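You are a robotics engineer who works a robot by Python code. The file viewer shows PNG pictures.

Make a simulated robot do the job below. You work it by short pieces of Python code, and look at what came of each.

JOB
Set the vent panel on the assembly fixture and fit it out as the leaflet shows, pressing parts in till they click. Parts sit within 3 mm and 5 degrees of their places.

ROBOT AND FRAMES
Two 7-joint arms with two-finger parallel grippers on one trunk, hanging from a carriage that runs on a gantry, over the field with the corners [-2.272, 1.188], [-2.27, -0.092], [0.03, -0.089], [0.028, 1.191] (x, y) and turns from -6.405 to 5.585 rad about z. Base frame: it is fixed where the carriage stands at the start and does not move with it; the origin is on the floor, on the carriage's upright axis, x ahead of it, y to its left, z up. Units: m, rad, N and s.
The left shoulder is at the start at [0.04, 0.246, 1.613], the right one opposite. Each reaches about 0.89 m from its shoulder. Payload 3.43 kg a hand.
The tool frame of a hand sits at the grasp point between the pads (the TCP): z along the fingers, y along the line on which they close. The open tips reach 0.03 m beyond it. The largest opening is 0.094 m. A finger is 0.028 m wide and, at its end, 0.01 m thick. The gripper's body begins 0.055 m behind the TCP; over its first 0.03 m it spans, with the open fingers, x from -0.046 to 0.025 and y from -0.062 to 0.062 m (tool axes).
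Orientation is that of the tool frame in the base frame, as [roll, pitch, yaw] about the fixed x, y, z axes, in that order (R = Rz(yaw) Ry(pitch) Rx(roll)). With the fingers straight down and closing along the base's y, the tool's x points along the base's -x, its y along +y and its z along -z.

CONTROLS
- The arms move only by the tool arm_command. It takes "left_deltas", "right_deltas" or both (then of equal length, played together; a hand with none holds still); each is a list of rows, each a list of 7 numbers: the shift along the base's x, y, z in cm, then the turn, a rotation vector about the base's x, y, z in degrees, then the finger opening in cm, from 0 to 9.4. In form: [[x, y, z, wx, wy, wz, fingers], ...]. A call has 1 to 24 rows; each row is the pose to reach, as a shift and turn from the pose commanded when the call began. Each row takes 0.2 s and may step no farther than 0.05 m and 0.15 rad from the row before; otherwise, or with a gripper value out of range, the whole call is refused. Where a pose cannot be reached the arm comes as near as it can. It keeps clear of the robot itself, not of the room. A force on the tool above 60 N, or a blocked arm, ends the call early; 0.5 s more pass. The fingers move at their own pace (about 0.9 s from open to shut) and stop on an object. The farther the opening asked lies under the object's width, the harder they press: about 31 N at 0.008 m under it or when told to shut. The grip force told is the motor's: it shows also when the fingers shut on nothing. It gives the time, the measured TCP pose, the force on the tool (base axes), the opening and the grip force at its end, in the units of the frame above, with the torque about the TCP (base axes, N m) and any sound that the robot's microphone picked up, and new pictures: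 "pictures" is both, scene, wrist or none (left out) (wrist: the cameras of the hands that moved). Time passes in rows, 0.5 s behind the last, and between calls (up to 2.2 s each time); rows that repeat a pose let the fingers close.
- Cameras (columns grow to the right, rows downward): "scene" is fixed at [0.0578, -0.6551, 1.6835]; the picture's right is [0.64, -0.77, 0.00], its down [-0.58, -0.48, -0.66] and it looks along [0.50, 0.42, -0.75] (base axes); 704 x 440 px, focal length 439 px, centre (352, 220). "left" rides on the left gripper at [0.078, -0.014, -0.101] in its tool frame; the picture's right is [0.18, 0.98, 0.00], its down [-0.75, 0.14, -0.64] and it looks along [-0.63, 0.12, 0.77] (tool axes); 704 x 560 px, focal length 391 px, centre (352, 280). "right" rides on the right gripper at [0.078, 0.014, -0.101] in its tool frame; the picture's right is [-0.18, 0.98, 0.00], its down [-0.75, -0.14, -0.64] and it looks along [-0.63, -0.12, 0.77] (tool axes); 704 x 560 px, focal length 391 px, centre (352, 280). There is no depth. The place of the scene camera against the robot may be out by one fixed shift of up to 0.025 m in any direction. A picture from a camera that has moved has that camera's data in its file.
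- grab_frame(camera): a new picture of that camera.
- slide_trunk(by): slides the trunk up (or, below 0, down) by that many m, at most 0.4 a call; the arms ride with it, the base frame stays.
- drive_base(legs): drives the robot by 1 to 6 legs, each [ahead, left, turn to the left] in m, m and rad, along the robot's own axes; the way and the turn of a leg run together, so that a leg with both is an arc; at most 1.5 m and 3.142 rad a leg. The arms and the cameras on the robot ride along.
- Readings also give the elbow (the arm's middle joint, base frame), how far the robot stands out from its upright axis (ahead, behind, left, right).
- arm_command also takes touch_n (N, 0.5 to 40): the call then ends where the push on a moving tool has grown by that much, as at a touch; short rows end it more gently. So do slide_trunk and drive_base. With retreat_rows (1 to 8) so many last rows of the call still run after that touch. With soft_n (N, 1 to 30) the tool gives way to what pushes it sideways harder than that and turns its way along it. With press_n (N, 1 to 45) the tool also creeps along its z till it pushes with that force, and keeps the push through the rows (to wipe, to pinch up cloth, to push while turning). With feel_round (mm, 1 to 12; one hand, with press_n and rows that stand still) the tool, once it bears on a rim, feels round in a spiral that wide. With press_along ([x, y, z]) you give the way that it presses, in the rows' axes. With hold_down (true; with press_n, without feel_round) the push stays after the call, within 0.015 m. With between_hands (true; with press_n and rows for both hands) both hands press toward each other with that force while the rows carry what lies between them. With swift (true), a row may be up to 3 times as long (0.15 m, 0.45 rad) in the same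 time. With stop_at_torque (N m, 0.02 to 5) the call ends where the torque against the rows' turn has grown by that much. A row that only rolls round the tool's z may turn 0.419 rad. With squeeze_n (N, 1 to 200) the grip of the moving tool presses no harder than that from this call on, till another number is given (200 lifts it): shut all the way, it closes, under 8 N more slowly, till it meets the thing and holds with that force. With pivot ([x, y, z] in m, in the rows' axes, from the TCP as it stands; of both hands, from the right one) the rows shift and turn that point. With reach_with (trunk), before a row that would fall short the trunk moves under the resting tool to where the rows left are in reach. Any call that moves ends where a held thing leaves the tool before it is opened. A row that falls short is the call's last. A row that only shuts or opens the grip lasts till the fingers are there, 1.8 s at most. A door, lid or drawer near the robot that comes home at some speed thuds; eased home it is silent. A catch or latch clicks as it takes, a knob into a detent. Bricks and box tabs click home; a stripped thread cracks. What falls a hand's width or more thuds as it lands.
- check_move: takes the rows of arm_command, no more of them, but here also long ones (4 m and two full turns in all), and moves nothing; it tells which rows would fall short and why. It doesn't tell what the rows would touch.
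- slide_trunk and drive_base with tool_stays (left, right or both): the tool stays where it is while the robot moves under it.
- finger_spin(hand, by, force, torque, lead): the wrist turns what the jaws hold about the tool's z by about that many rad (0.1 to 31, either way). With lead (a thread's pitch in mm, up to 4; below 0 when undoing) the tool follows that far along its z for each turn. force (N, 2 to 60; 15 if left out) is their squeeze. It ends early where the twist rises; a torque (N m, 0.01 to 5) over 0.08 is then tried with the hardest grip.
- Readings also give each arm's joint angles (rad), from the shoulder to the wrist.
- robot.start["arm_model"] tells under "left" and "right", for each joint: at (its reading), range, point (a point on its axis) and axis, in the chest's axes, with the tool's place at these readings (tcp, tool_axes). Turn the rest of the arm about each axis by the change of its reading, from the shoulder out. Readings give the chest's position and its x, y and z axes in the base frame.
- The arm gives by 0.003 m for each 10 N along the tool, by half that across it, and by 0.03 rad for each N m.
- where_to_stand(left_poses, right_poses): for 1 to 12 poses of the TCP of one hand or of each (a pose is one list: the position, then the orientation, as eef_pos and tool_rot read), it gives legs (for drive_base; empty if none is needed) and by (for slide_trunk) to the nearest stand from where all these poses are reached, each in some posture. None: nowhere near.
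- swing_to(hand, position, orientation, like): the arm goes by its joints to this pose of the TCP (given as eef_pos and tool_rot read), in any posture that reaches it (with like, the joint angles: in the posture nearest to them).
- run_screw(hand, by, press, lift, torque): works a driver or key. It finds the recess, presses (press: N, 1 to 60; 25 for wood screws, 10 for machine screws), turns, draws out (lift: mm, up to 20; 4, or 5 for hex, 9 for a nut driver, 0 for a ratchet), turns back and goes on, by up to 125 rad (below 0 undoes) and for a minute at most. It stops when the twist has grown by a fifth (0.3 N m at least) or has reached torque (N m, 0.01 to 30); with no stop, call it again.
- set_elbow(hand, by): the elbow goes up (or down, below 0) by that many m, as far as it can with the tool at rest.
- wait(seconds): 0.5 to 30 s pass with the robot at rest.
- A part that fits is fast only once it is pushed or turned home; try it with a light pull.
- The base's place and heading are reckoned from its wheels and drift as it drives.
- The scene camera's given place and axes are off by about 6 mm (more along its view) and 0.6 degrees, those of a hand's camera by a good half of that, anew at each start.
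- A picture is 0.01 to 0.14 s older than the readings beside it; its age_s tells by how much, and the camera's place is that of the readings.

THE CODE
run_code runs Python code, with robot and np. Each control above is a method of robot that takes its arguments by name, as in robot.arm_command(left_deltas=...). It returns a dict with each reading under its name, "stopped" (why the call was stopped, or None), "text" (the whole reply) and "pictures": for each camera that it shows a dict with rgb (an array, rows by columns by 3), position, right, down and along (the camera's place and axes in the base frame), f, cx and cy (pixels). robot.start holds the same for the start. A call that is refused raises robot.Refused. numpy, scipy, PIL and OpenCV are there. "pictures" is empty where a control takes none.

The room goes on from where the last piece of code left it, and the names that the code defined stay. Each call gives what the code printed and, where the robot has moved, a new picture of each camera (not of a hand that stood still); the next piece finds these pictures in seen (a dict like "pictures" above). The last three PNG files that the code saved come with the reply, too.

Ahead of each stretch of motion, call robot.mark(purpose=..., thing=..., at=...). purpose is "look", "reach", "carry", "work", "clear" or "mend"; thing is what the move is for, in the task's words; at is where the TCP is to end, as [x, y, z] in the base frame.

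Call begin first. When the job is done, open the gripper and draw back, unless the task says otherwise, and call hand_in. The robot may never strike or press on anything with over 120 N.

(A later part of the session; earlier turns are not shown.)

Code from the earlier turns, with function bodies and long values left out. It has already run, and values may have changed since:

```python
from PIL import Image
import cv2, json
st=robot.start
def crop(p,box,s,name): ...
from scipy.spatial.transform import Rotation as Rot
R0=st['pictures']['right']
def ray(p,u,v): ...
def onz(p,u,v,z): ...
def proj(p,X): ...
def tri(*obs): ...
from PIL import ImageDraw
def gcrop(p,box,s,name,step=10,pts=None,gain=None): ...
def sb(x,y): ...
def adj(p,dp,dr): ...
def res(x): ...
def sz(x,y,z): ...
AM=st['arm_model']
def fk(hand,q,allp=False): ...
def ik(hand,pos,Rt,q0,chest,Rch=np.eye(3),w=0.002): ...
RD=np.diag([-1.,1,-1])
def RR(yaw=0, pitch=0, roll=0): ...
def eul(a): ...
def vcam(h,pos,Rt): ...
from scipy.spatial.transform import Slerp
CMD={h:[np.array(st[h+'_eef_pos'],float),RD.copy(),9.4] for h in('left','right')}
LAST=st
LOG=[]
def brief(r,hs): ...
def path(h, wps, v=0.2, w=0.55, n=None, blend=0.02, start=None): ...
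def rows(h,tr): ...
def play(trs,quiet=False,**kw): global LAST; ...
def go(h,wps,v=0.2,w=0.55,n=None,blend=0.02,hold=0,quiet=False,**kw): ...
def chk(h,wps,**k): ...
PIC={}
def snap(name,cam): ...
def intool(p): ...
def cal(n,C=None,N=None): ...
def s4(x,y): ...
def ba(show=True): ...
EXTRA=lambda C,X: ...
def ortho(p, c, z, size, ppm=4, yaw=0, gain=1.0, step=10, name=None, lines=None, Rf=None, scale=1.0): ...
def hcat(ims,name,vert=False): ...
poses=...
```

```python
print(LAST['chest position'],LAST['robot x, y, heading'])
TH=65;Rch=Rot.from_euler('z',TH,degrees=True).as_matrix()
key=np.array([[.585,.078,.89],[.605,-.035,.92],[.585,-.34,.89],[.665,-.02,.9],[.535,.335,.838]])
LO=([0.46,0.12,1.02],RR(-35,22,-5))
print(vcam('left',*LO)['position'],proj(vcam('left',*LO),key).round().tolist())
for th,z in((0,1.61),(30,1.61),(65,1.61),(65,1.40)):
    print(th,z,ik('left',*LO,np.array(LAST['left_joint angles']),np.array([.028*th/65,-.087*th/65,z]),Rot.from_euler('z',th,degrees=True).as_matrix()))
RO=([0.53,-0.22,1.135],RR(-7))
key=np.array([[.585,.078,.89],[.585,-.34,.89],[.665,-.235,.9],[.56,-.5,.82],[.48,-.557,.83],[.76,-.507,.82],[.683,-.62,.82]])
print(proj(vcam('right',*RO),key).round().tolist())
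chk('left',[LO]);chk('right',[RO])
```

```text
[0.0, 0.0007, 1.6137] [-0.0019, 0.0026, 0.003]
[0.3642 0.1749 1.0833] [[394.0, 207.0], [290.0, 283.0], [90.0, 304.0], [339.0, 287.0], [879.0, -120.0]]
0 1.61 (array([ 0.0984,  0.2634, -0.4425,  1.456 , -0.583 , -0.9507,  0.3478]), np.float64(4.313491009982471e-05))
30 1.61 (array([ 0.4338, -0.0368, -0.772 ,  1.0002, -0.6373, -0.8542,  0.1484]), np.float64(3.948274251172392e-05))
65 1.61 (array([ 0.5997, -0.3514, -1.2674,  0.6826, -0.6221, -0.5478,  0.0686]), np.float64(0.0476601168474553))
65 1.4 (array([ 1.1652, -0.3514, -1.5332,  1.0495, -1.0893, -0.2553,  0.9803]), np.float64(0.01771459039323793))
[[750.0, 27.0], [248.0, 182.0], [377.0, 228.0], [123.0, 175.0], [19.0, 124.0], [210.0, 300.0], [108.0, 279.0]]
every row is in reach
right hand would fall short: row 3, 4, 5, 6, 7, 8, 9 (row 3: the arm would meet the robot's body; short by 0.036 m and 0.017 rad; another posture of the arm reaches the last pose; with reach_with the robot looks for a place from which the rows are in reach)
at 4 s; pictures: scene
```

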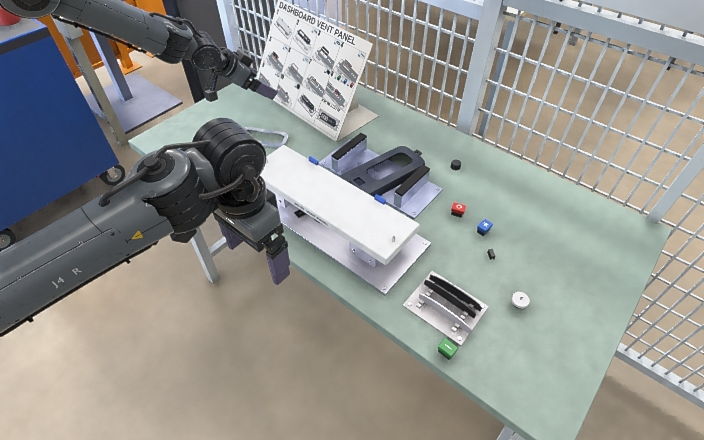

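```python
for t in ([.53,-.28,1.135],[.53,-.33,1.135],[.53,-.40,1.135],[.53,-.25,1.2],[.35,-.2,1.135],[.3,-.1,1.135]):
    print(t,end=' ');chk('right',[(t,RR(0))])
chk('right',[([.5,-.33,1.135],RR(0)),([.55,-.1,1.135],RR(0))])
chk('right',[([.5,-.33,1.135],RR(0)),([.55,-.1,1.135],RR(0)),([.45,.05,1.135],RR(0))])
r=robot.check_move(right_deltas=rows('right',path('right',[([.53,-.33,1.135],RR(0))])));print(r)
for t in ([.45,.25,1.1],[.3,.25,1.1],[.3,.35,1.1],[.45,-.05,1.1],[.45,-.12,1.2]):
    print(t,end=' ');chk('left',[(t,RR(0))])
```

```text
[0.53, -0.28, 1.135] right hand would fall short: row 2, 3, 4, 5, 6, 7, 8 (row 2: the arm would meet the robot's body; short by 0.011 m and 0.0 rad; another posture of the arm reaches the last pose; with reach_with the robot looks for a place from which the rows are in reach)
[0.53, -0.33, 1.135] right hand would fall short: row 2, 3, 4, 5, 6, 7, 8, 9 (row 2: the arm would meet the robot's body; short by 0.008 m and 0.0 rad; another posture of the arm reaches the last pose; with reach_with the robot looks for a place from which the rows are in reach)
[0.53, -0.4, 1.135] right hand would fall short: row 2, 3, 4, 5, 6, 7, 8, 9 (row 2: the arm would meet the robot's body; short by 0.013 m and 0.0 rad; another posture of the arm reaches the last pose; with reach_with the robot looks for a place from which the rows are in reach)
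[0.53, -0.25, 1.2] right hand would fall short: row 2, 3, 4, 5, 6, 7, 8, 9 (row 2: the arm would meet the robot's body; short by 0.023 m and 0.0 rad; another posture of the arm reaches the last pose; with reach_with the robot looks for a place from which the rows are in reach)
[0.35, -0.2, 1.135] every row is in reach
[0.3, -0.1, 1.135] every row is in reach
right hand would fall short: row 2, 3, 4, 5, 6, 7, 8, 9, 10, 11, 12, 13, 14 (row 2: the arm would meet the robot's body; short by 0.011 m and 0.0 rad; another posture of the arm reaches the last pose; with reach_with the robot looks for a place from which the rows are in reach)
right hand would fall short: row 2, 3, 4, 5, 6, 7, 8, 9, 10, 11, 12, 13, 14, 15, 16, 17, 18 (row 2: the arm would meet the robot's body; short by 0.013 m and 0.0 rad; another posture of the arm reaches the last pose; with reach_with the robot looks for a place from which the rows are in reach)
{'stopped': None, 'text': "right hand would fall short: row 2, 3, 4, 5, 6, 7, 8, 9 (row 2: the arm would meet the robot's body; short by 0.008 m and 0.0 rad; another posture of the arm reaches the last pose; with reach_with the robot looks for a place from which the rows are in reach)", 'right hand would fall short': "row 2, 3, 4, 5, 6, 7, 8, 9 (row 2: the arm would meet the robot's body; short by 0.008 m and 0.0 rad; another posture of the arm reaches the last pose; with reach_with the robot looks for a place from which the rows are in reach)", 'pictures': {}}
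[0.45, 0.25, 1.1] every row is in reach
[0.3, 0.25, 1.1] every row is in reach
[0.3, 0.35, 1.1] every row is in reach
[0.45, -0.05, 1.1] every row is in reach
[0.45, -0.12, 1.2] every row is in reach
at 4 s; pictures: scene
```

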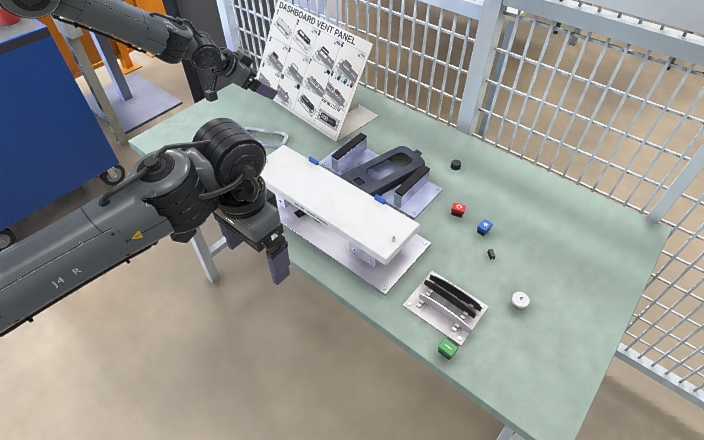

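```python
def jac(hand,q):
    p,R_=fk(hand,q);J=np.zeros((6,7))
    for i in range(7):
        d=np.array(q,float);d[i]+=1e-5;p2,R2=fk(hand,d);J[:3,i]=(p2-p)/1e-5;J[3:,i]=Rot.from_matrix(R2@R_.T).as_rotvec()/1e-5
    return p,R_,J
def track(hand,q,a,b,N=25):
    # a,b = (pos,R,chest xyz,heading deg)
    q=np.array(q,float);rg=np.array(AM[hand]['range']);sl=Slerp([0,1],Rot.from_matrix([a[1],b[1]]));em=0
    for s in np.linspace(0,1,N)[1:]:
        Rc_=Rot.from_euler('z',a[3]+(b[3]-a[3])*s,degrees=True).as_matrix();ch=np.array(a[2])*(1-s)+np.array(b[2])*s
        pl=Rc_.T@(np.array(a[0])*(1-s)+np.array(b[0])*s-ch);Rl=Rc_.T@sl(s).as_matrix()
        for it in range(6):
            p,R_,J=jac(hand,q);e=np.r_[pl-p,Rot.from_matrix(Rl@R_.T).as_rotvec()]
            if np.linalg.norm(e)<1e-4:break
            q=np.clip(q+J.T@np.linalg.solve(J@J.T+1e-4*np.eye(6),e),rg[:,0]+.03,rg[:,1]-.03)
        em=max(em,np.linalg.norm(e))
    return q,em
def sim(hand,q,seq):
    for a,b in zip(seq,seq[1:]):
        q,e=track(hand,q,a,b);print(np.round(b[0],3),b[2][2],b[3],q.round(2),'err %.3f'%e,'elbow(chest)',fk(hand,q,True)[2][3].round(3))
    return q
C0=[0,0,1.6137]
sim('left',st['left_joint angles'],[(st['left_eef_pos'],RD,C0,0),([.6,.145,1.075],RR(-3,22,-6),C0,0)])
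sim('right',st['right_joint angles'],[(st['right_eef_pos'],RD,C0,0),([.31,-.28,1.135],RD,C0,0)])
sim('right',st['right_joint angles'],[(st['right_eef_pos'],RD,C0,0),([.35,-.2,1.135],RD,C0,0)])
print(onz(R0,55,33,0),onz(R0,208,122,0),onz(R0,665,25,0))
CA=lambda z:[.027,-.085,z]
print('plan')
seq=[(CMD['left'][0],CMD['left'][1],C0,0),([.66,.06,1.08],RR(-13,20),C0,0),([.66,.06,1.08],RR(-13,20),CA(1.6137),-65),([.75,-.07,1.25],RR(-13,0),CA(1.6137),-65),([.75,-.07,.956],RR(-13,0),CA(1.32),-65),
([.812,-.095,.845],RR(-13),CA(1.32),-65),([.95,-.125,.9],RR(-13,12),CA(1.32),-65),([.94,-.125,1.0],RR(-13,12),CA(1.32),-65),([.74,-.06,.98],RR(0,10,35),CA(1.32),-65),([.74,-.06,.98],RR(0,10,35),CA(1.32),-8),([.563,-.075,.97],RR(90),CA(1.32),-8),([.535,.335,.85],RR(-11),CA(1.32),-8),([.603,-.035,1.0],RR(-90),CA(1.32),-8),([.72,.256,.832],RR(-63),CA(1.32),-8)]
sim('left',LAST['left_joint angles'],seq)
```

```text
[0.6   0.145 1.075] 1.6137 0 [ 0.36  0.04 -0.32  1.18 -0.12 -1.13  0.28] err 0.000 elbow(chest) [ 0.186  0.251 -0.307]
[ 0.31  -0.28   1.135] 1.6137 0 [-0.35 -0.03  0.11  2.12  0.03 -1.77 -0.14] err 0.000 elbow(chest) [-0.048 -0.238 -0.329]
[ 0.35  -0.2    1.135] 1.6137 0 [-0.22  0.04 -0.15  2.02  0.03 -1.79  0.13] err 0.000 elbow(chest) [-0.005 -0.255 -0.337]
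[ 0.2139 -1.079   0.    ] [ 0.5083 -0.7715  0.    ] [ 0.4944  0.5296 -0.    ]
plan
[0.66 0.06 1.08] 1.6137 0 [ 0.68 -0.14 -0.34  0.66 -0.11 -0.99  0.25] err 0.000 elbow(chest) [ 0.273  0.19  -0.242]
[0.66 0.06 1.08] 1.6137 -65 [-0.09 -0.07  1.49  1.71 -0.86 -1.21  0.3 ] err 0.000 elbow(chest) [ 0.011  0.254 -0.339]
[ 0.75 -0.07  1.25] 1.6137 -65 [ 0.4   0.24  1.25  1.64 -0.66 -1.98  0.26] err 0.107 elbow(chest) [ 0.174  0.355 -0.293]
[ 0.75  -0.07   0.956] 1.32 -65 [ 0.25  0.28  1.07  1.67 -0.2  -1.98 -0.01] err 0.099 elbow(chest) [ 0.132  0.365 -0.305]
[ 0.812 -0.095  0.845] 1.32 -65 [ 0.29  0.41  0.97  1.16 -0.16 -1.65  0.04] err 0.043 elbow(chest) [ 0.142  0.405 -0.283]
[ 0.95  -0.125  0.9  ] 1.32 -65 [ 0.66  0.76  0.71  0.51 -0.11 -1.26  0.02] err 0.000 elbow(chest) [ 0.2    0.495 -0.168]
[ 0.94  -0.125  1.   ] 1.32 -65 [ 0.61  0.71  0.78  0.91 -0.15 -1.6   0.05] err 0.000 elbow(chest) [ 0.197  0.483 -0.187]
[ 0.74 -0.06  0.98] 1.32 -65 [ 0.06  0.28  0.93  1.86  0.22 -1.96  0.6 ] err 0.000 elbow(chest) [ 0.078  0.365 -0.317]
[ 0.74 -0.06  0.98] 1.32 -8 [ 0.88 -0.13 -0.19  0.87  0.07 -1.6   0.91] err 0.000 elbow(chest) [ 0.318  0.196 -0.19 ]
[ 0.563 -0.075  0.97 ] 1.32 -8 [ 0.5  -0.02 -0.51  1.55  0.5  -1.98  1.73] err 0.077 elbow(chest) [ 0.227  0.224 -0.283]
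[0.535 0.335 0.85 ] 1.32 -8 [ 0.24  0.09  0.64  1.52 -0.37 -1.78 -0.33] err 0.071 elbow(chest) [ 0.145  0.294 -0.32 ]
[ 0.603 -0.035  1.   ] 1.32 -8 [ 0.54 -0.22 -0.01  1.5  -0.38 -1.98 -0.98] err 0.106 elbow(chest) [ 0.236  0.173 -0.268]
[0.72  0.256 0.832] 1.32 -8 [ 0.86  0.26  0.17  0.46 -0.17 -1.35 -1.1 ] err 0.085 elbow(chest) [ 0.308  0.339 -0.189]
at 4 s; pictures: none, as the robot has not moved
```

```python
def sync(r,keepR=True):
    global LAST;LAST=r
    for h in CMD:
        Rm=eul(r[h+'_tool_rot']);CMD[h]=[np.array(r[h+'_eef_pos'],float),CMD[h][1] if keepR and Rot.from_matrix(Rm@CMD[h][1].T).magnitude()<0.008 else Rm,CMD[h][2]]
    LOG.append((r,{h:list(CMD[h]) for h in CMD}))
    brief(r,CMD.keys());print('chest',r['chest position'],r['robot x, y, heading'])
robot.mark(purpose='reach',thing='vent panel',at=[.812,-.095,.845])
sync(robot.slide_trunk(by=-0.29,tool_stays='left'),False)
chk('left',[([.73,-.03,1.0],RR(-13,18))])
```

```text
t 8.4 stopped: None
  left pos [0.7054, 0.2188, 1.021] rot [2.985, 0.758, 2.828] F [-0.4, -0.4, 0.1] T [0.0, 0.02, -0.01] w 0.0941 gf 0.1 
   q [0.539, 0.136, -0.099, 1.456, -0.449, -1.173, 0.321] elbow [0.2389, 0.2873, 1.0554] cmd [0.7054 0.2188 1.021 ]
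  right pos [0.2742, -0.2806, 0.8429] rot [-3.14, 0.001, 3.141] F [-1.0, 0.5, 0.4] T [-0.02, 0.0, 0.04] w 0.0941 gf 0.0 
   q [-0.464, -0.056, 0.119, 2.196, 0.024, -1.728, -0.154] elbow [-0.0833, -0.2327, 1.012] cmd [ 0.2742 -0.2806  0.8429]
chest [-0.0009, -0.0006, 1.3235] [-0.0019, 0.0026, 0.003]
every row is in reach
at 8 s; pictures: scene, right
```

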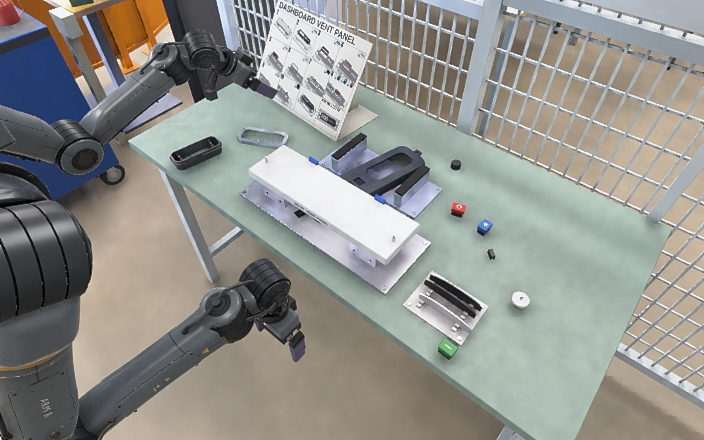

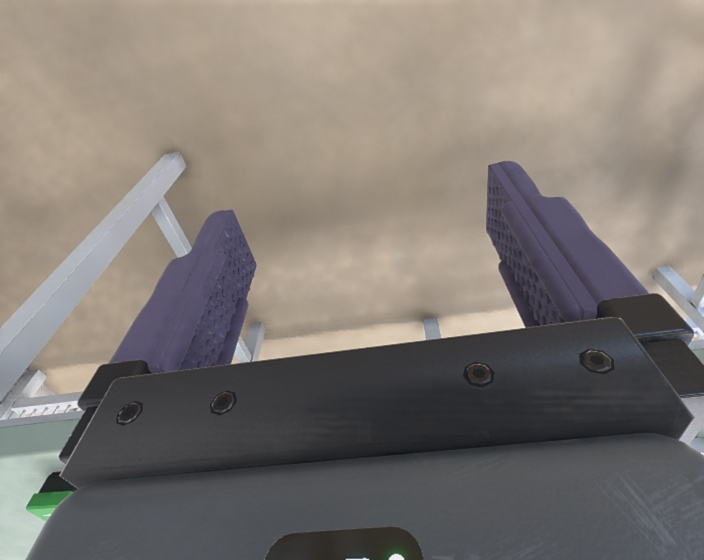

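```python
def snap(name,cam,k=3):
    fs=[robot.grab_frame(camera=cam)['pictures'][cam] for i in range(k)]
    p=dict(fs[-1]);p['cam']=cam;p['rgb']=np.mean([f['rgb'] for f in fs],0).round().astype(np.uint8)
    if cam in CMD: p['cmd']=list(CMD[cam]);p['meas']=(np.array(LAST[cam+'_eef_pos']),eul(LAST[cam+'_tool_rot']));p['q']=LAST[cam+'_joint angles'];p['w']=LAST[cam+'_grip_width']
    p['stance']=STANCE;PIC[name]=p;return p
STANCE=0
snap('S2','scene')
T=([.73,-.04,1.01],RR(-13,16))
key=np.array([[.955,-.168,.81],[.78,-.13,.835],[.989,-.272,.82],[.665,-.02,.9],[.665,-.235,.9],[.83,-.373,.83]])
print(proj(vcam('left',*T),key).round().tolist())
go('left',[(T[0],T[1],5.0)])
snap('L3','left')
```

```text
[[258.0, 241.0], [243.0, 107.0], [177.0, 266.0], [423.0, -100.0], [-146.0, -70.0], [-18.0, 163.0]]
t 11.1 stopped: None
  left pos [0.7284, -0.0343, 1.0096] rot [3.135, 0.291, 2.907] F [0.0, 1.5, 0.6] T [0.0, 0.03, -0.01] w 0.0492 gf 0.0 
   q [1.269, -0.377, -0.178, 0.178, -0.003, -1.185, 0.19] elbow [0.3489, 0.1145, 1.2562] cmd [ 0.73 -0.04  1.01]
   left hand out of reach, approached as far as the arm can : row 9 (row 9: joint 2 at its end (1 is at the shoulder); short by 0.007 m and 0.017 rad)
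   left joints allow a turn about the tool's z of : [3.316, -2.967]
at 11 s; pictures: scene, left
```

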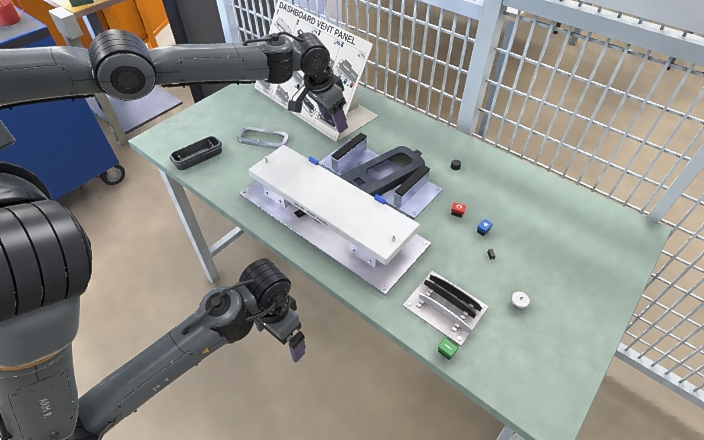

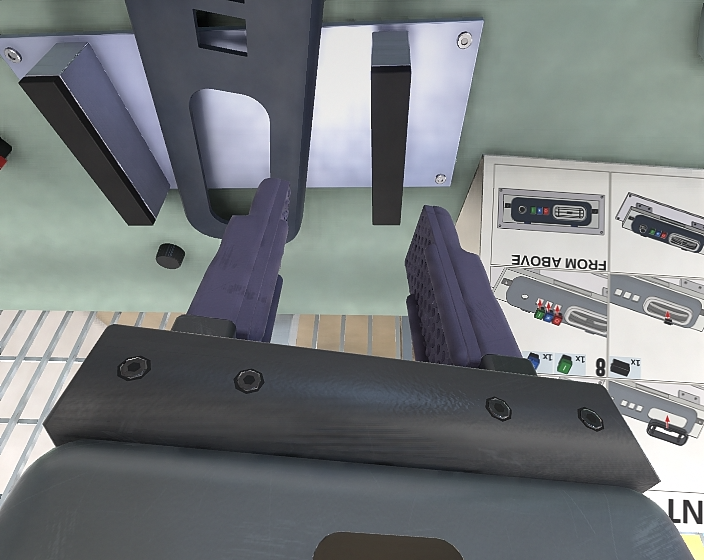

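```python
th=np.radians(-66);ch=np.array([.022,-.083]);c,s=np.cos(-th/2),np.sin(-th/2)
al=np.array([[c,-s],[s,c]])@ch/(np.sin(th/2)/(th/2));print(al)
r=robot.drive_base(legs=[[float(al[0]),float(al[1]),float(th)]],tool_stays='left');sync(r,False);STANCE=1
snap('L4','left')
```

```text
[ 0.0673 -0.0609]
t 15.3 stopped: None
  left pos [0.7301, -0.0289, 1.0095] rot [3.137, 0.291, 2.913] F [-0.1, 0.3, 0.5] T [0.01, -0.02, -0.02] w 0.0492 gf 0.1 
   q [0.569, 0.094, 0.031, 1.471, 0.065, -1.759, 0.101] elbow [0.3675, 0.1106, 1.0565] cmd [ 0.7301 -0.0289  1.0095]
  right pos [0.1431, -0.402, 0.8427] rot [-3.142, 0.001, 2.683] F [-0.5, -0.1, -0.3] T [0.0, 0.0, 0.03] w 0.0941 gf 0.1 
   q [-0.464, -0.056, 0.119, 2.196, 0.024, -1.728, -0.154] elbow [-0.1579, -0.1991, 1.0043] cmd [ 0.1431 -0.402   0.8427]
   cut short : leg 1
chest [0.0196, -0.0304, 1.3226] [0.021, -0.0294, -0.453]
at 15 s; pictures: scene, right, left
```

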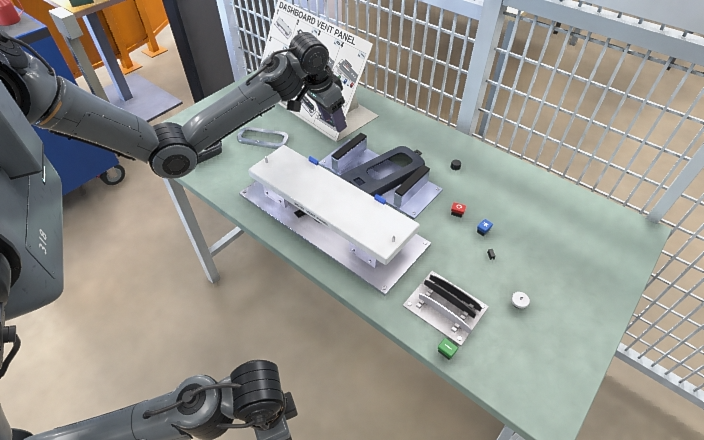

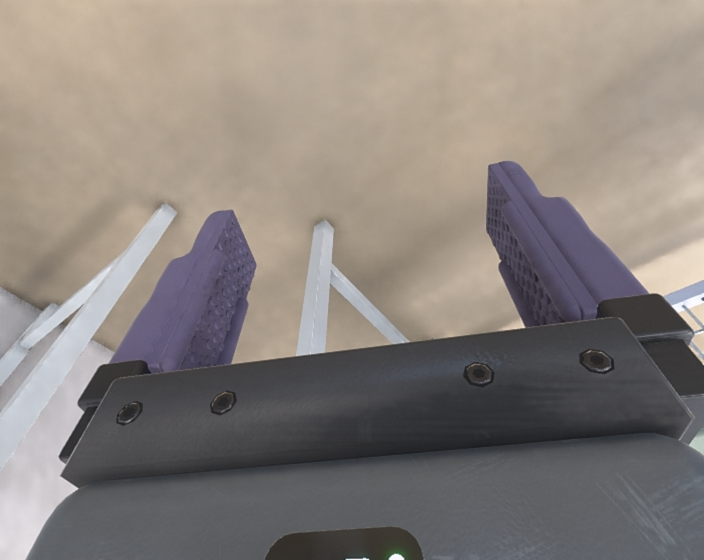

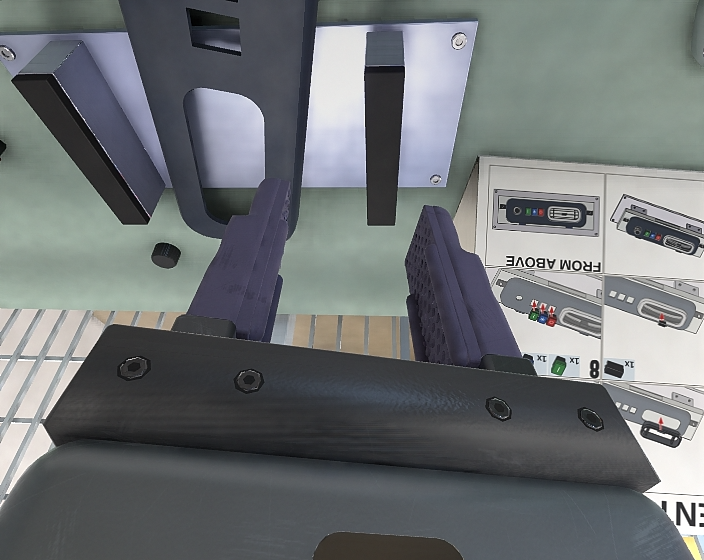

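```python
r=robot.drive_base(legs=[[0,0,float(np.radians(-44))]],tool_stays='left');sync(r,False);STANCE=2
snap('L5','left')
gcrop(PIC['L5'],(0,0,340,290),4,'a.png',20,gain=0.7)
gcrop(PIC['L3'],(0,0,340,290),4,'b.png',20,gain=0.7)
for n in('L3','L4','L5'):print(n,*intool(PIC[n]))
```

```text
t 16.4 stopped: None
  left pos [0.7297, -0.0285, 1.0103] rot [3.137, 0.291, 2.911] F [0.1, 0.0, -0.3] T [0.04, 0.01, 0.0] w 0.0492 gf 0.0 
   q [0.534, 0.119, 0.079, 1.52, 0.07, -1.777, 0.089] elbow [0.3706, 0.1107, 1.0483] cmd [ 0.7297 -0.0285  1.0103]
  right pos [0.1263, -0.4066, 0.8415] rot [3.14, 0.001, 2.637] F [0.3, 0.4, -0.2] T [-0.03, 0.02, -0.04] w 0.0941 gf 0.2 
   q [-0.464, -0.056, 0.119, 2.196, 0.024, -1.728, -0.154] elbow [-0.1666, -0.1907, 1.0069] cmd [ 0.1263 -0.4066  0.8415]
   cut short : leg 1
chest [0.0197, -0.0302, 1.3226] [0.0184, -0.028, -0.502]
L3 [ 0.0777 -0.0151 -0.0997] [ 0.1839  0.983  -0.002 ] [-0.6294  0.1194  0.7678]
L4 [ 0.077  -0.0173 -0.1011] [ 0.1833  0.9831 -0.0007] [-0.6303  0.1179  0.7673]
L5 [ 0.0773 -0.0153 -0.0994] [ 0.1844  0.9829 -0.0001] [-0.6296  0.1183  0.7677]
at 16 s; pictures: scene, right, a.png, b.png
```

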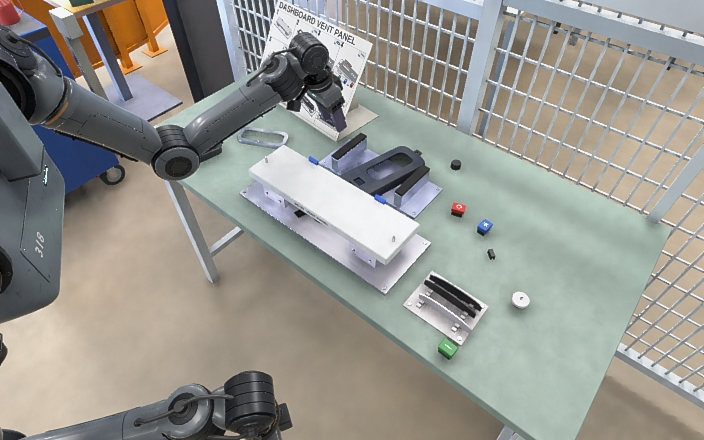

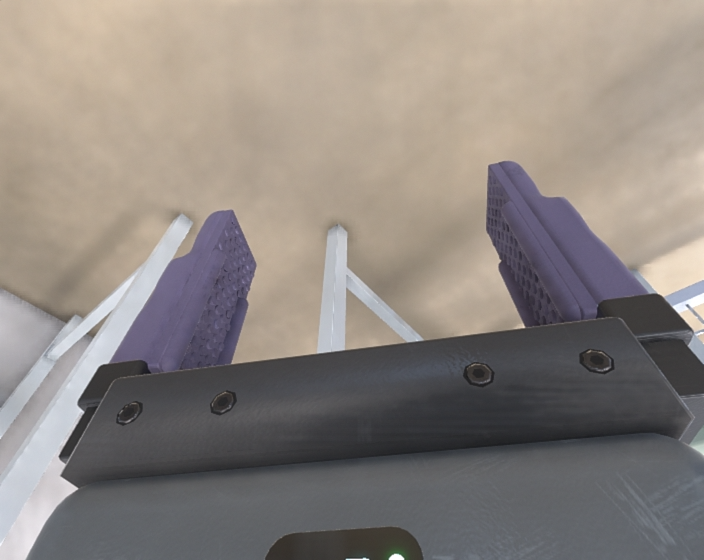

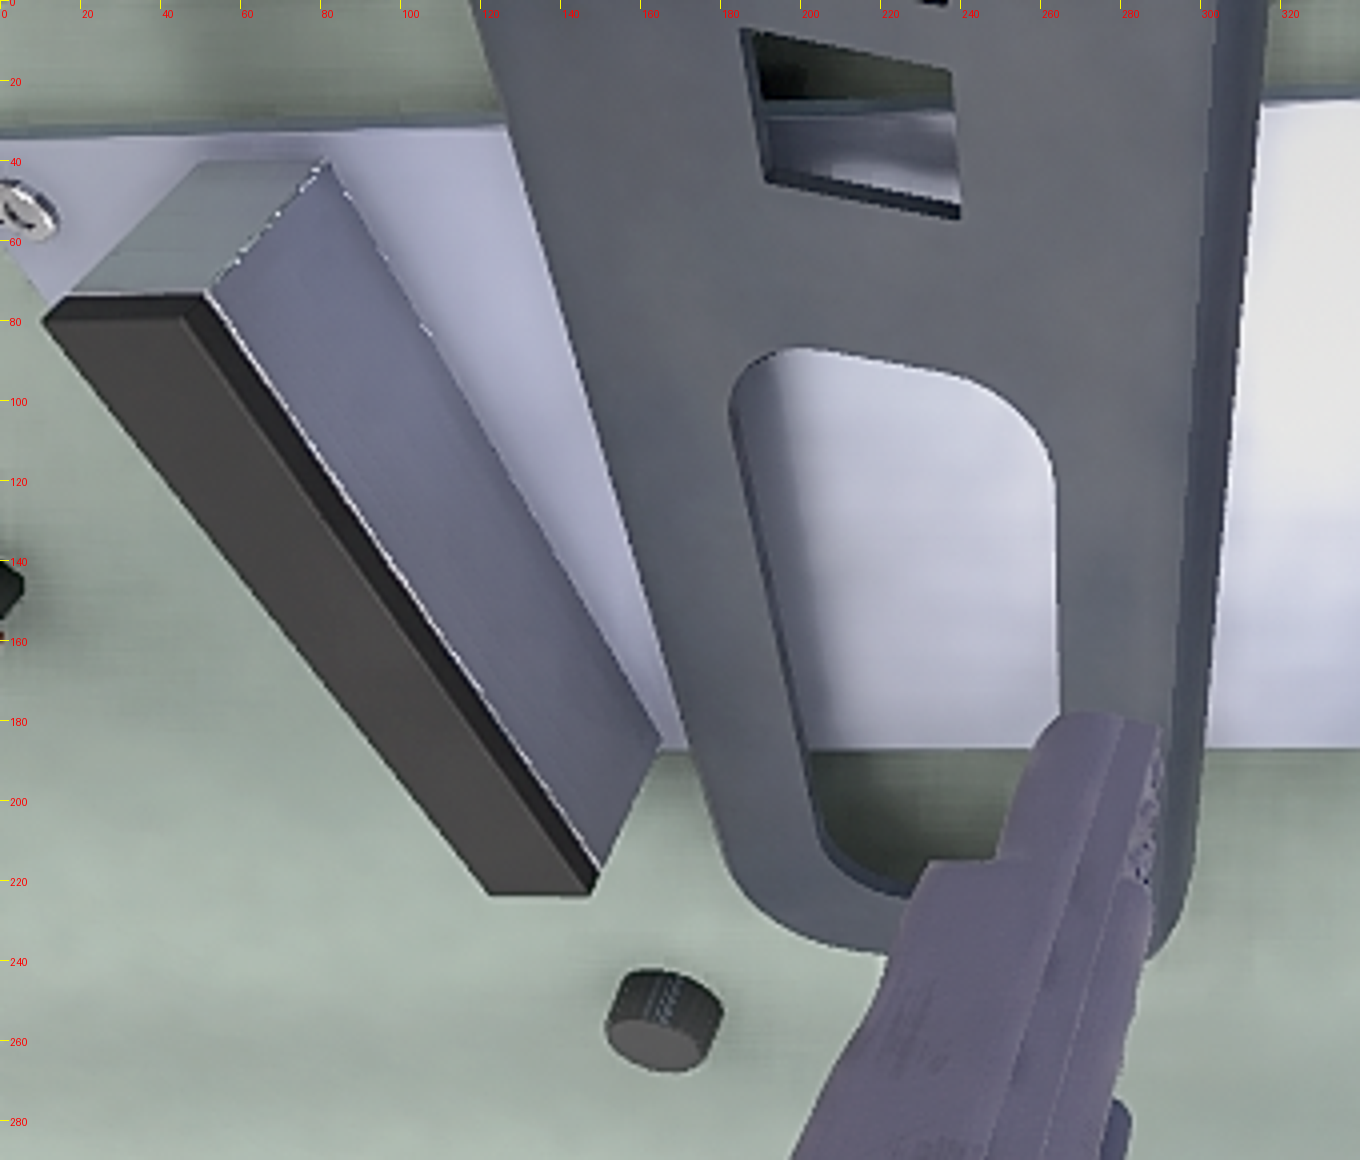

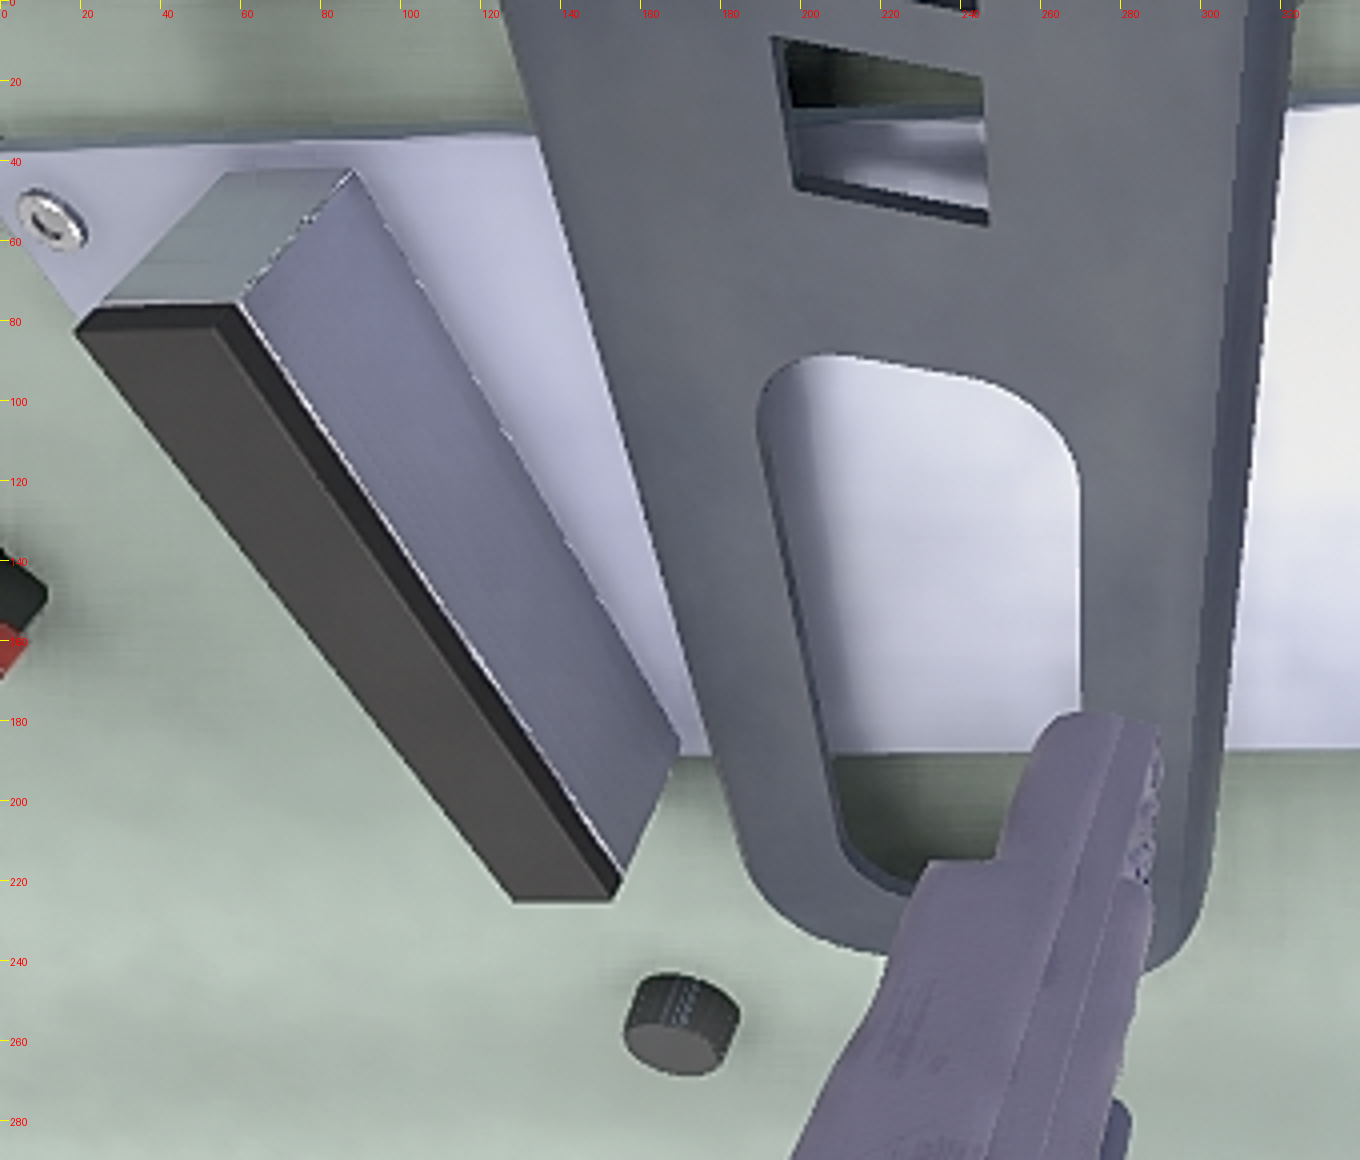

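```python
print(r['text'])
def P6(p,R_):return [float(x) for x in list(p)+list(Rot.from_matrix(R_).as_euler('xyz'))]
print(robot.where_to_stand(left_poses=[P6([.812,-.095,.845],RR(-13)),P6([.95,-.125,.9],RR(-13,12))])['text'])
print(robot.where_to_stand(left_poses=[P6([.812,-.095,.845],RR(-13))])['text'])
c=[.02,-.03,1.3226]
sim('left',LAST['left_joint angles'],[(CMD['left'][0],CMD['left'][1],c,t) for t in(-28.8,-35,-45,-55,-70)])
```

```text
time_s: 16.4
left_eef_pos: [0.7297, -0.0285, 1.0103]
left_tool_rot: [3.137, 0.291, 2.911]
left_force: [0.1, 0.0, -0.3]
left_wrist_torque: [0.04, 0.01, 0.0]
left_grip_width: 0.0492
left_gripper_force: 0.0
left_joint angles: [0.534, 0.119, 0.079, 1.52, 0.07, -1.777, 0.089]
left_elbow: [0.3706, 0.1107, 1.0483]
right_eef_pos: [0.1263, -0.4066, 0.8415]
right_tool_rot: [3.14, 0.001, 2.637]
right_force: [0.3, 0.4, -0.2]
right_wrist_torque: [-0.03, 0.02, -0.04]
right_grip_width: 0.0941
right_gripper_force: 0.2
right_joint angles: [-0.464, -0.056, 0.119, 2.196, 0.024, -1.728, -0.154]
right_elbow: [-0.1666, -0.1907, 1.0069]
trunk travel left (down, up): [-0.476, 0.305]
robot x, y, heading: [0.0184, -0.028, -0.502]
stands out: [0.651, 0.149, 0.392, 0.342]
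chest position: [0.0197, -0.0302, 1.3226]
chest axes: [[0.8757, -0.4828, 0.0], [0.4828, 0.8757, 0.0001], [-0.0001, -0.0001, 1.0]]
cut short: leg 1
legs: [[0.0137, -0.0066, 0.0], [0.0, 0.0, -1.047]]
by: -0.2
legs: [[0.0349, -0.0448, 0.0], [0.0, 0.0, -0.524]]
by: -0.2
[ 0.73  -0.028  1.01 ] 1.3226 -35 [ 0.45  0.17  0.2   1.63  0.08 -1.82  0.06] err 0.000 elbow(chest) [ 0.213  0.309 -0.286]
[ 0.73  -0.028  1.01 ] 1.3226 -45 [ 0.32  0.22  0.42  1.77  0.11 -1.86 -0.  ] err 0.000 elbow(chest) [ 0.169  0.333 -0.303]
[ 0.73  -0.028  1.01 ] 1.3226 -55 [ 0.2   0.24  0.67  1.89  0.14 -1.9  -0.09] err 0.000 elbow(chest) [ 0.127  0.344 -0.314]
[ 0.73  -0.028  1.01 ] 1.3226 -70 [ 0.07  0.22  1.08  1.99  0.18 -1.93 -0.25] err 0.000 elbow(chest) [ 0.078  0.347 -0.323]
at 16 s; pictures: scene
```

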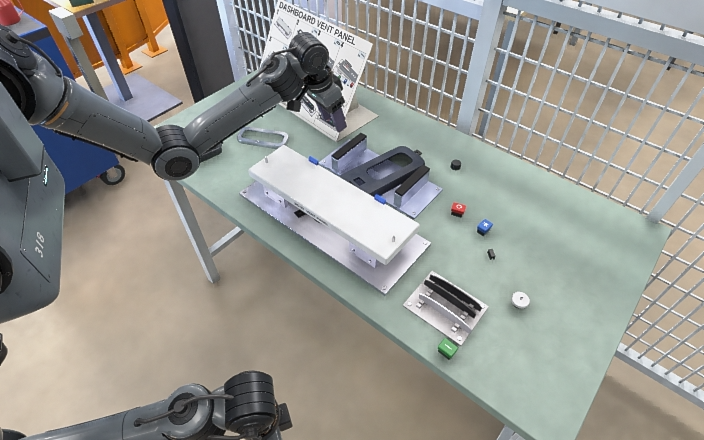

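```python
def heading(): a=LAST['chest axes'][0];return np.arctan2(a[1],a[0])
def leg(dx,dy,deg):
    th=np.radians(deg);a=-(heading()+th/2);c,s=np.cos(a),np.sin(a)
    al=np.array([[c,-s],[s,c]])@[dx,dy]/np.sinc(th/2/np.pi);return [float(al[0]),float(al[1]),float(th)]
r=robot.drive_base(legs=[leg(-.006,-.008,-43)],tool_stays='left');sync(r,False);STANCE=3
```

```text
t 17.1 stopped: None
  left pos [0.7293, -0.0288, 1.0104] rot [3.137, 0.291, 2.913] F [-0.3, -0.2, 0.3] T [0.01, -0.03, -0.01] w 0.0492 gf 0.0 
   q [0.52, 0.127, 0.096, 1.539, 0.072, -1.784, 0.086] elbow [0.3702, 0.107, 1.0466] cmd [ 0.7293 -0.0288  1.0104]
  right pos [0.1191, -0.4099, 0.8423] rot [3.141, -0.001, 2.621] F [0.3, 0.1, -0.2] T [0.0, -0.01, -0.01] w 0.0941 gf 0.1 
   q [-0.464, -0.056, 0.119, 2.196, 0.024, -1.728, -0.155] elbow [-0.1668, -0.1897, 1.0044] cmd [ 0.1191 -0.4099  0.8423]
   cut short : leg 1
chest [0.0196, -0.0303, 1.3226] [0.0188, -0.0335, -0.523]
at 17 s; pictures: scene, right
```

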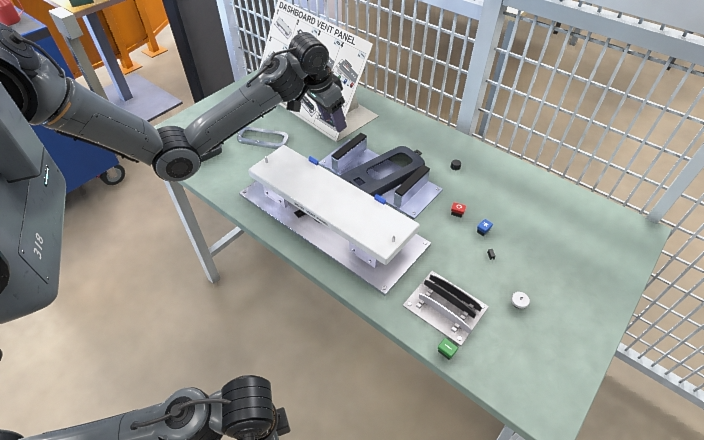

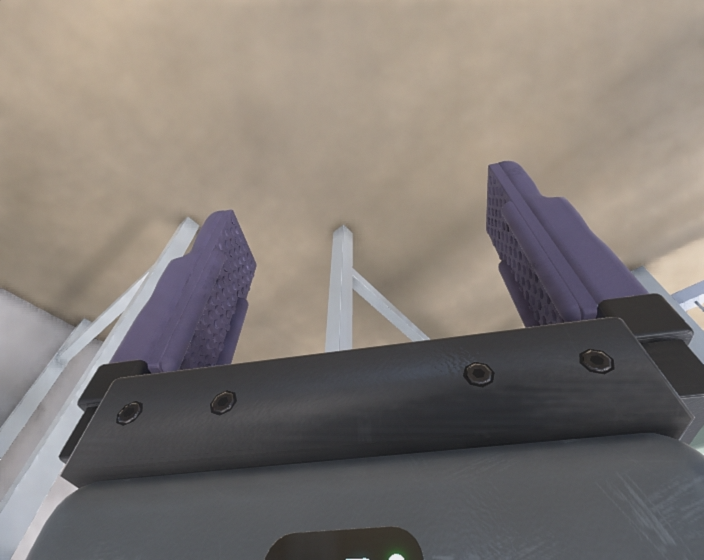

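```python
robot.mark(purpose='reach',thing='vent panel',at=[.812,-.095,.845])
r=robot.drive_base(legs=[leg(.005,-.048,0),[0,0,float(np.radians(-2.5))]]);sync(r,False);STANCE=4
snap('L6','left')
```

```text
t 18.8 stopped: None
  left pos [0.735, -0.1084, 1.0115] rot [3.139, 0.291, 2.868] F [-0.5, -0.1, 0.3] T [0.05, -0.02, 0.0] w 0.0492 gf 0.1 
   q [0.52, 0.127, 0.096, 1.539, 0.072, -1.784, 0.086] elbow [0.3797, 0.0453, 1.0473] cmd [ 0.735  -0.1084  1.0115]
  right pos [0.1077, -0.4617, 0.8417] rot [-3.141, -0.001, 2.575] F [-0.1, -1.0, 0.5] T [0.0, 0.0, 0.02] w 0.0941 gf 0.0 
   q [-0.464, -0.056, 0.119, 2.196, 0.024, -1.728, -0.154] elbow [-0.1712, -0.2294, 1.0037] cmd [ 0.1077 -0.4617  0.8417]
chest [0.026, -0.0771, 1.3224] [0.0259, -0.0793, -0.563]
at 19 s; pictures: scene, right, left
```

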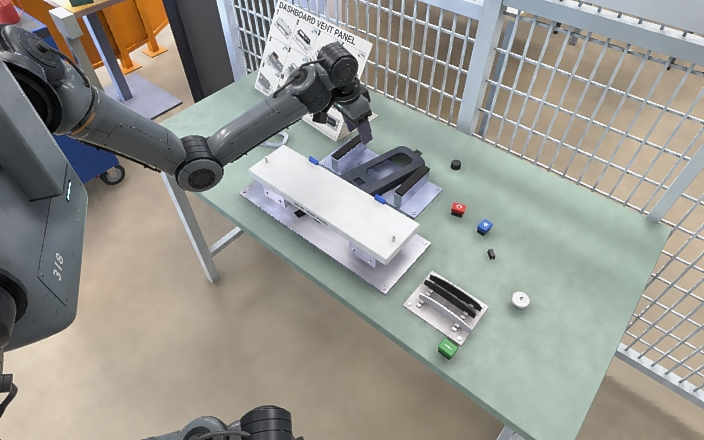

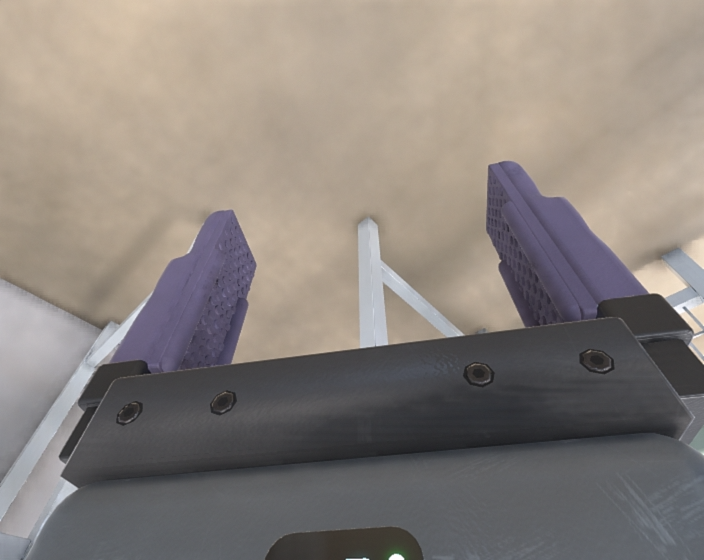

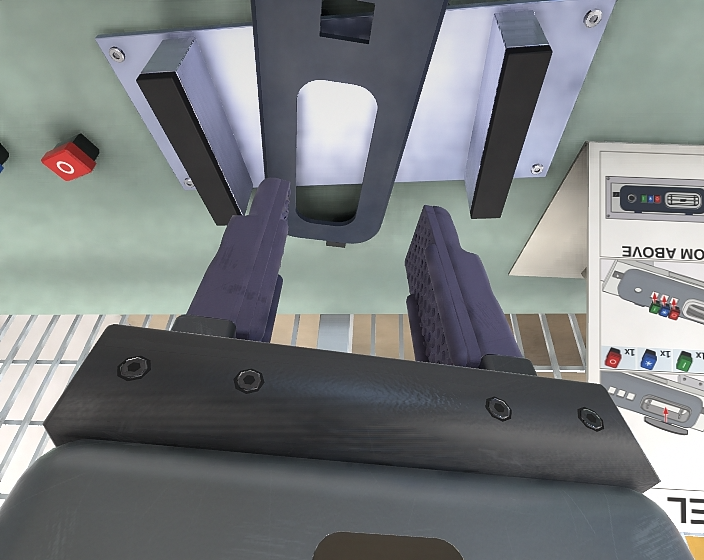

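```python
def patches(items,name,h=9,s=12,cols=6,gain=0.75):
    # items: (label,pic,u,v): zoomed patches with a cross on (u,v); ticks each px
    W=2*h*s;rows_=-(-len(items)//cols);o=Image.new('RGB',(cols*(W+4),rows_*(W+4)))
    for i,(lab,n,u,v) in enumerate(items):
        a=(255*(PIC[n]['rgb']/255.)**gain).astype(np.uint8);g=(np.arange(W)+.5)/s-h
        im=Image.fromarray(cv2.remap(a,np.tile(u-.5+g,(W,1)).astype(np.float32),np.tile((v-.5+g)[:,None],(1,W)).astype(np.float32),cv2.INTER_CUBIC));d=ImageDraw.Draw(im,'RGBA')
        for k in range(-h,h+1):
            r_=1.5 if k%5==0 else .7
            for X,Y in((W/2+k*s,W/2),(W/2,W/2+k*s)):d.ellipse([X-r_,Y-r_,X+r_,Y+r_],fill=(255,0,0,255) if k==0 else (255,255,0,200))
        d.text((2,2),f'{lab} {n} {u:.1f},{v:.1f}',fill=(255,0,255));o.paste(im,((i%cols)*(W+4),(i//cols)*(W+4)))
    o.save(name)
NEW={'rb1':[('L3',464.5,40.5),('L6',593,18)],'rb2':[('L3',441,179.5),('L6',537.5,169)],'rb3':[('L3',12.5,55.5),('L6',116.5,55),('S2',414,213)],'rb4':[('L6',188.5,182.5),('S2',438,189)],
'h1a':[('L3',245.7,19),('L6',375,3)],'h1b':[('L3',247.5,56.5),('L6',369,44)],'h1c':[('L3',198.3,47.5),('L6',320.5,37.5)],
'rR1':[('L3',18.7,82.5),('L6',136,78),('S2',395.5,192)],'rR2':[('L3',128.3,225.5),('L6',216,225.5),('S2',430,168.5),('L1',26.3,216.5)],'rR3':[('L3',152.5,225.5),('L1',45,217),('S2',424.7,165.5)],
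'rL1':[('L3',400,225),('L6',499,217.5),('S2',361,132.5)],'rL2':[('L3',373,225),('L6',470,218.5),('S2',366.5,135.5)],'rL3':[('L3',411,71),('L6',552,50),('L1',191,138),('L0',309.5,308.5)],
'lf':[('L3',484,155),('L6',587.5,142),('L1',288,177),('L2',172.5,22)],'rc2':[('L3',451,186.5),('L6',546,176),('L1',271.5,194.5),('L2',165,53)]}
it=[(k,*o) for k,v in NEW.items() for o in v]
patches(it[:24],'a.png');patches(it[24:],'b.png')
```

```text
at 19 s; pictures: a.png, b.png
```

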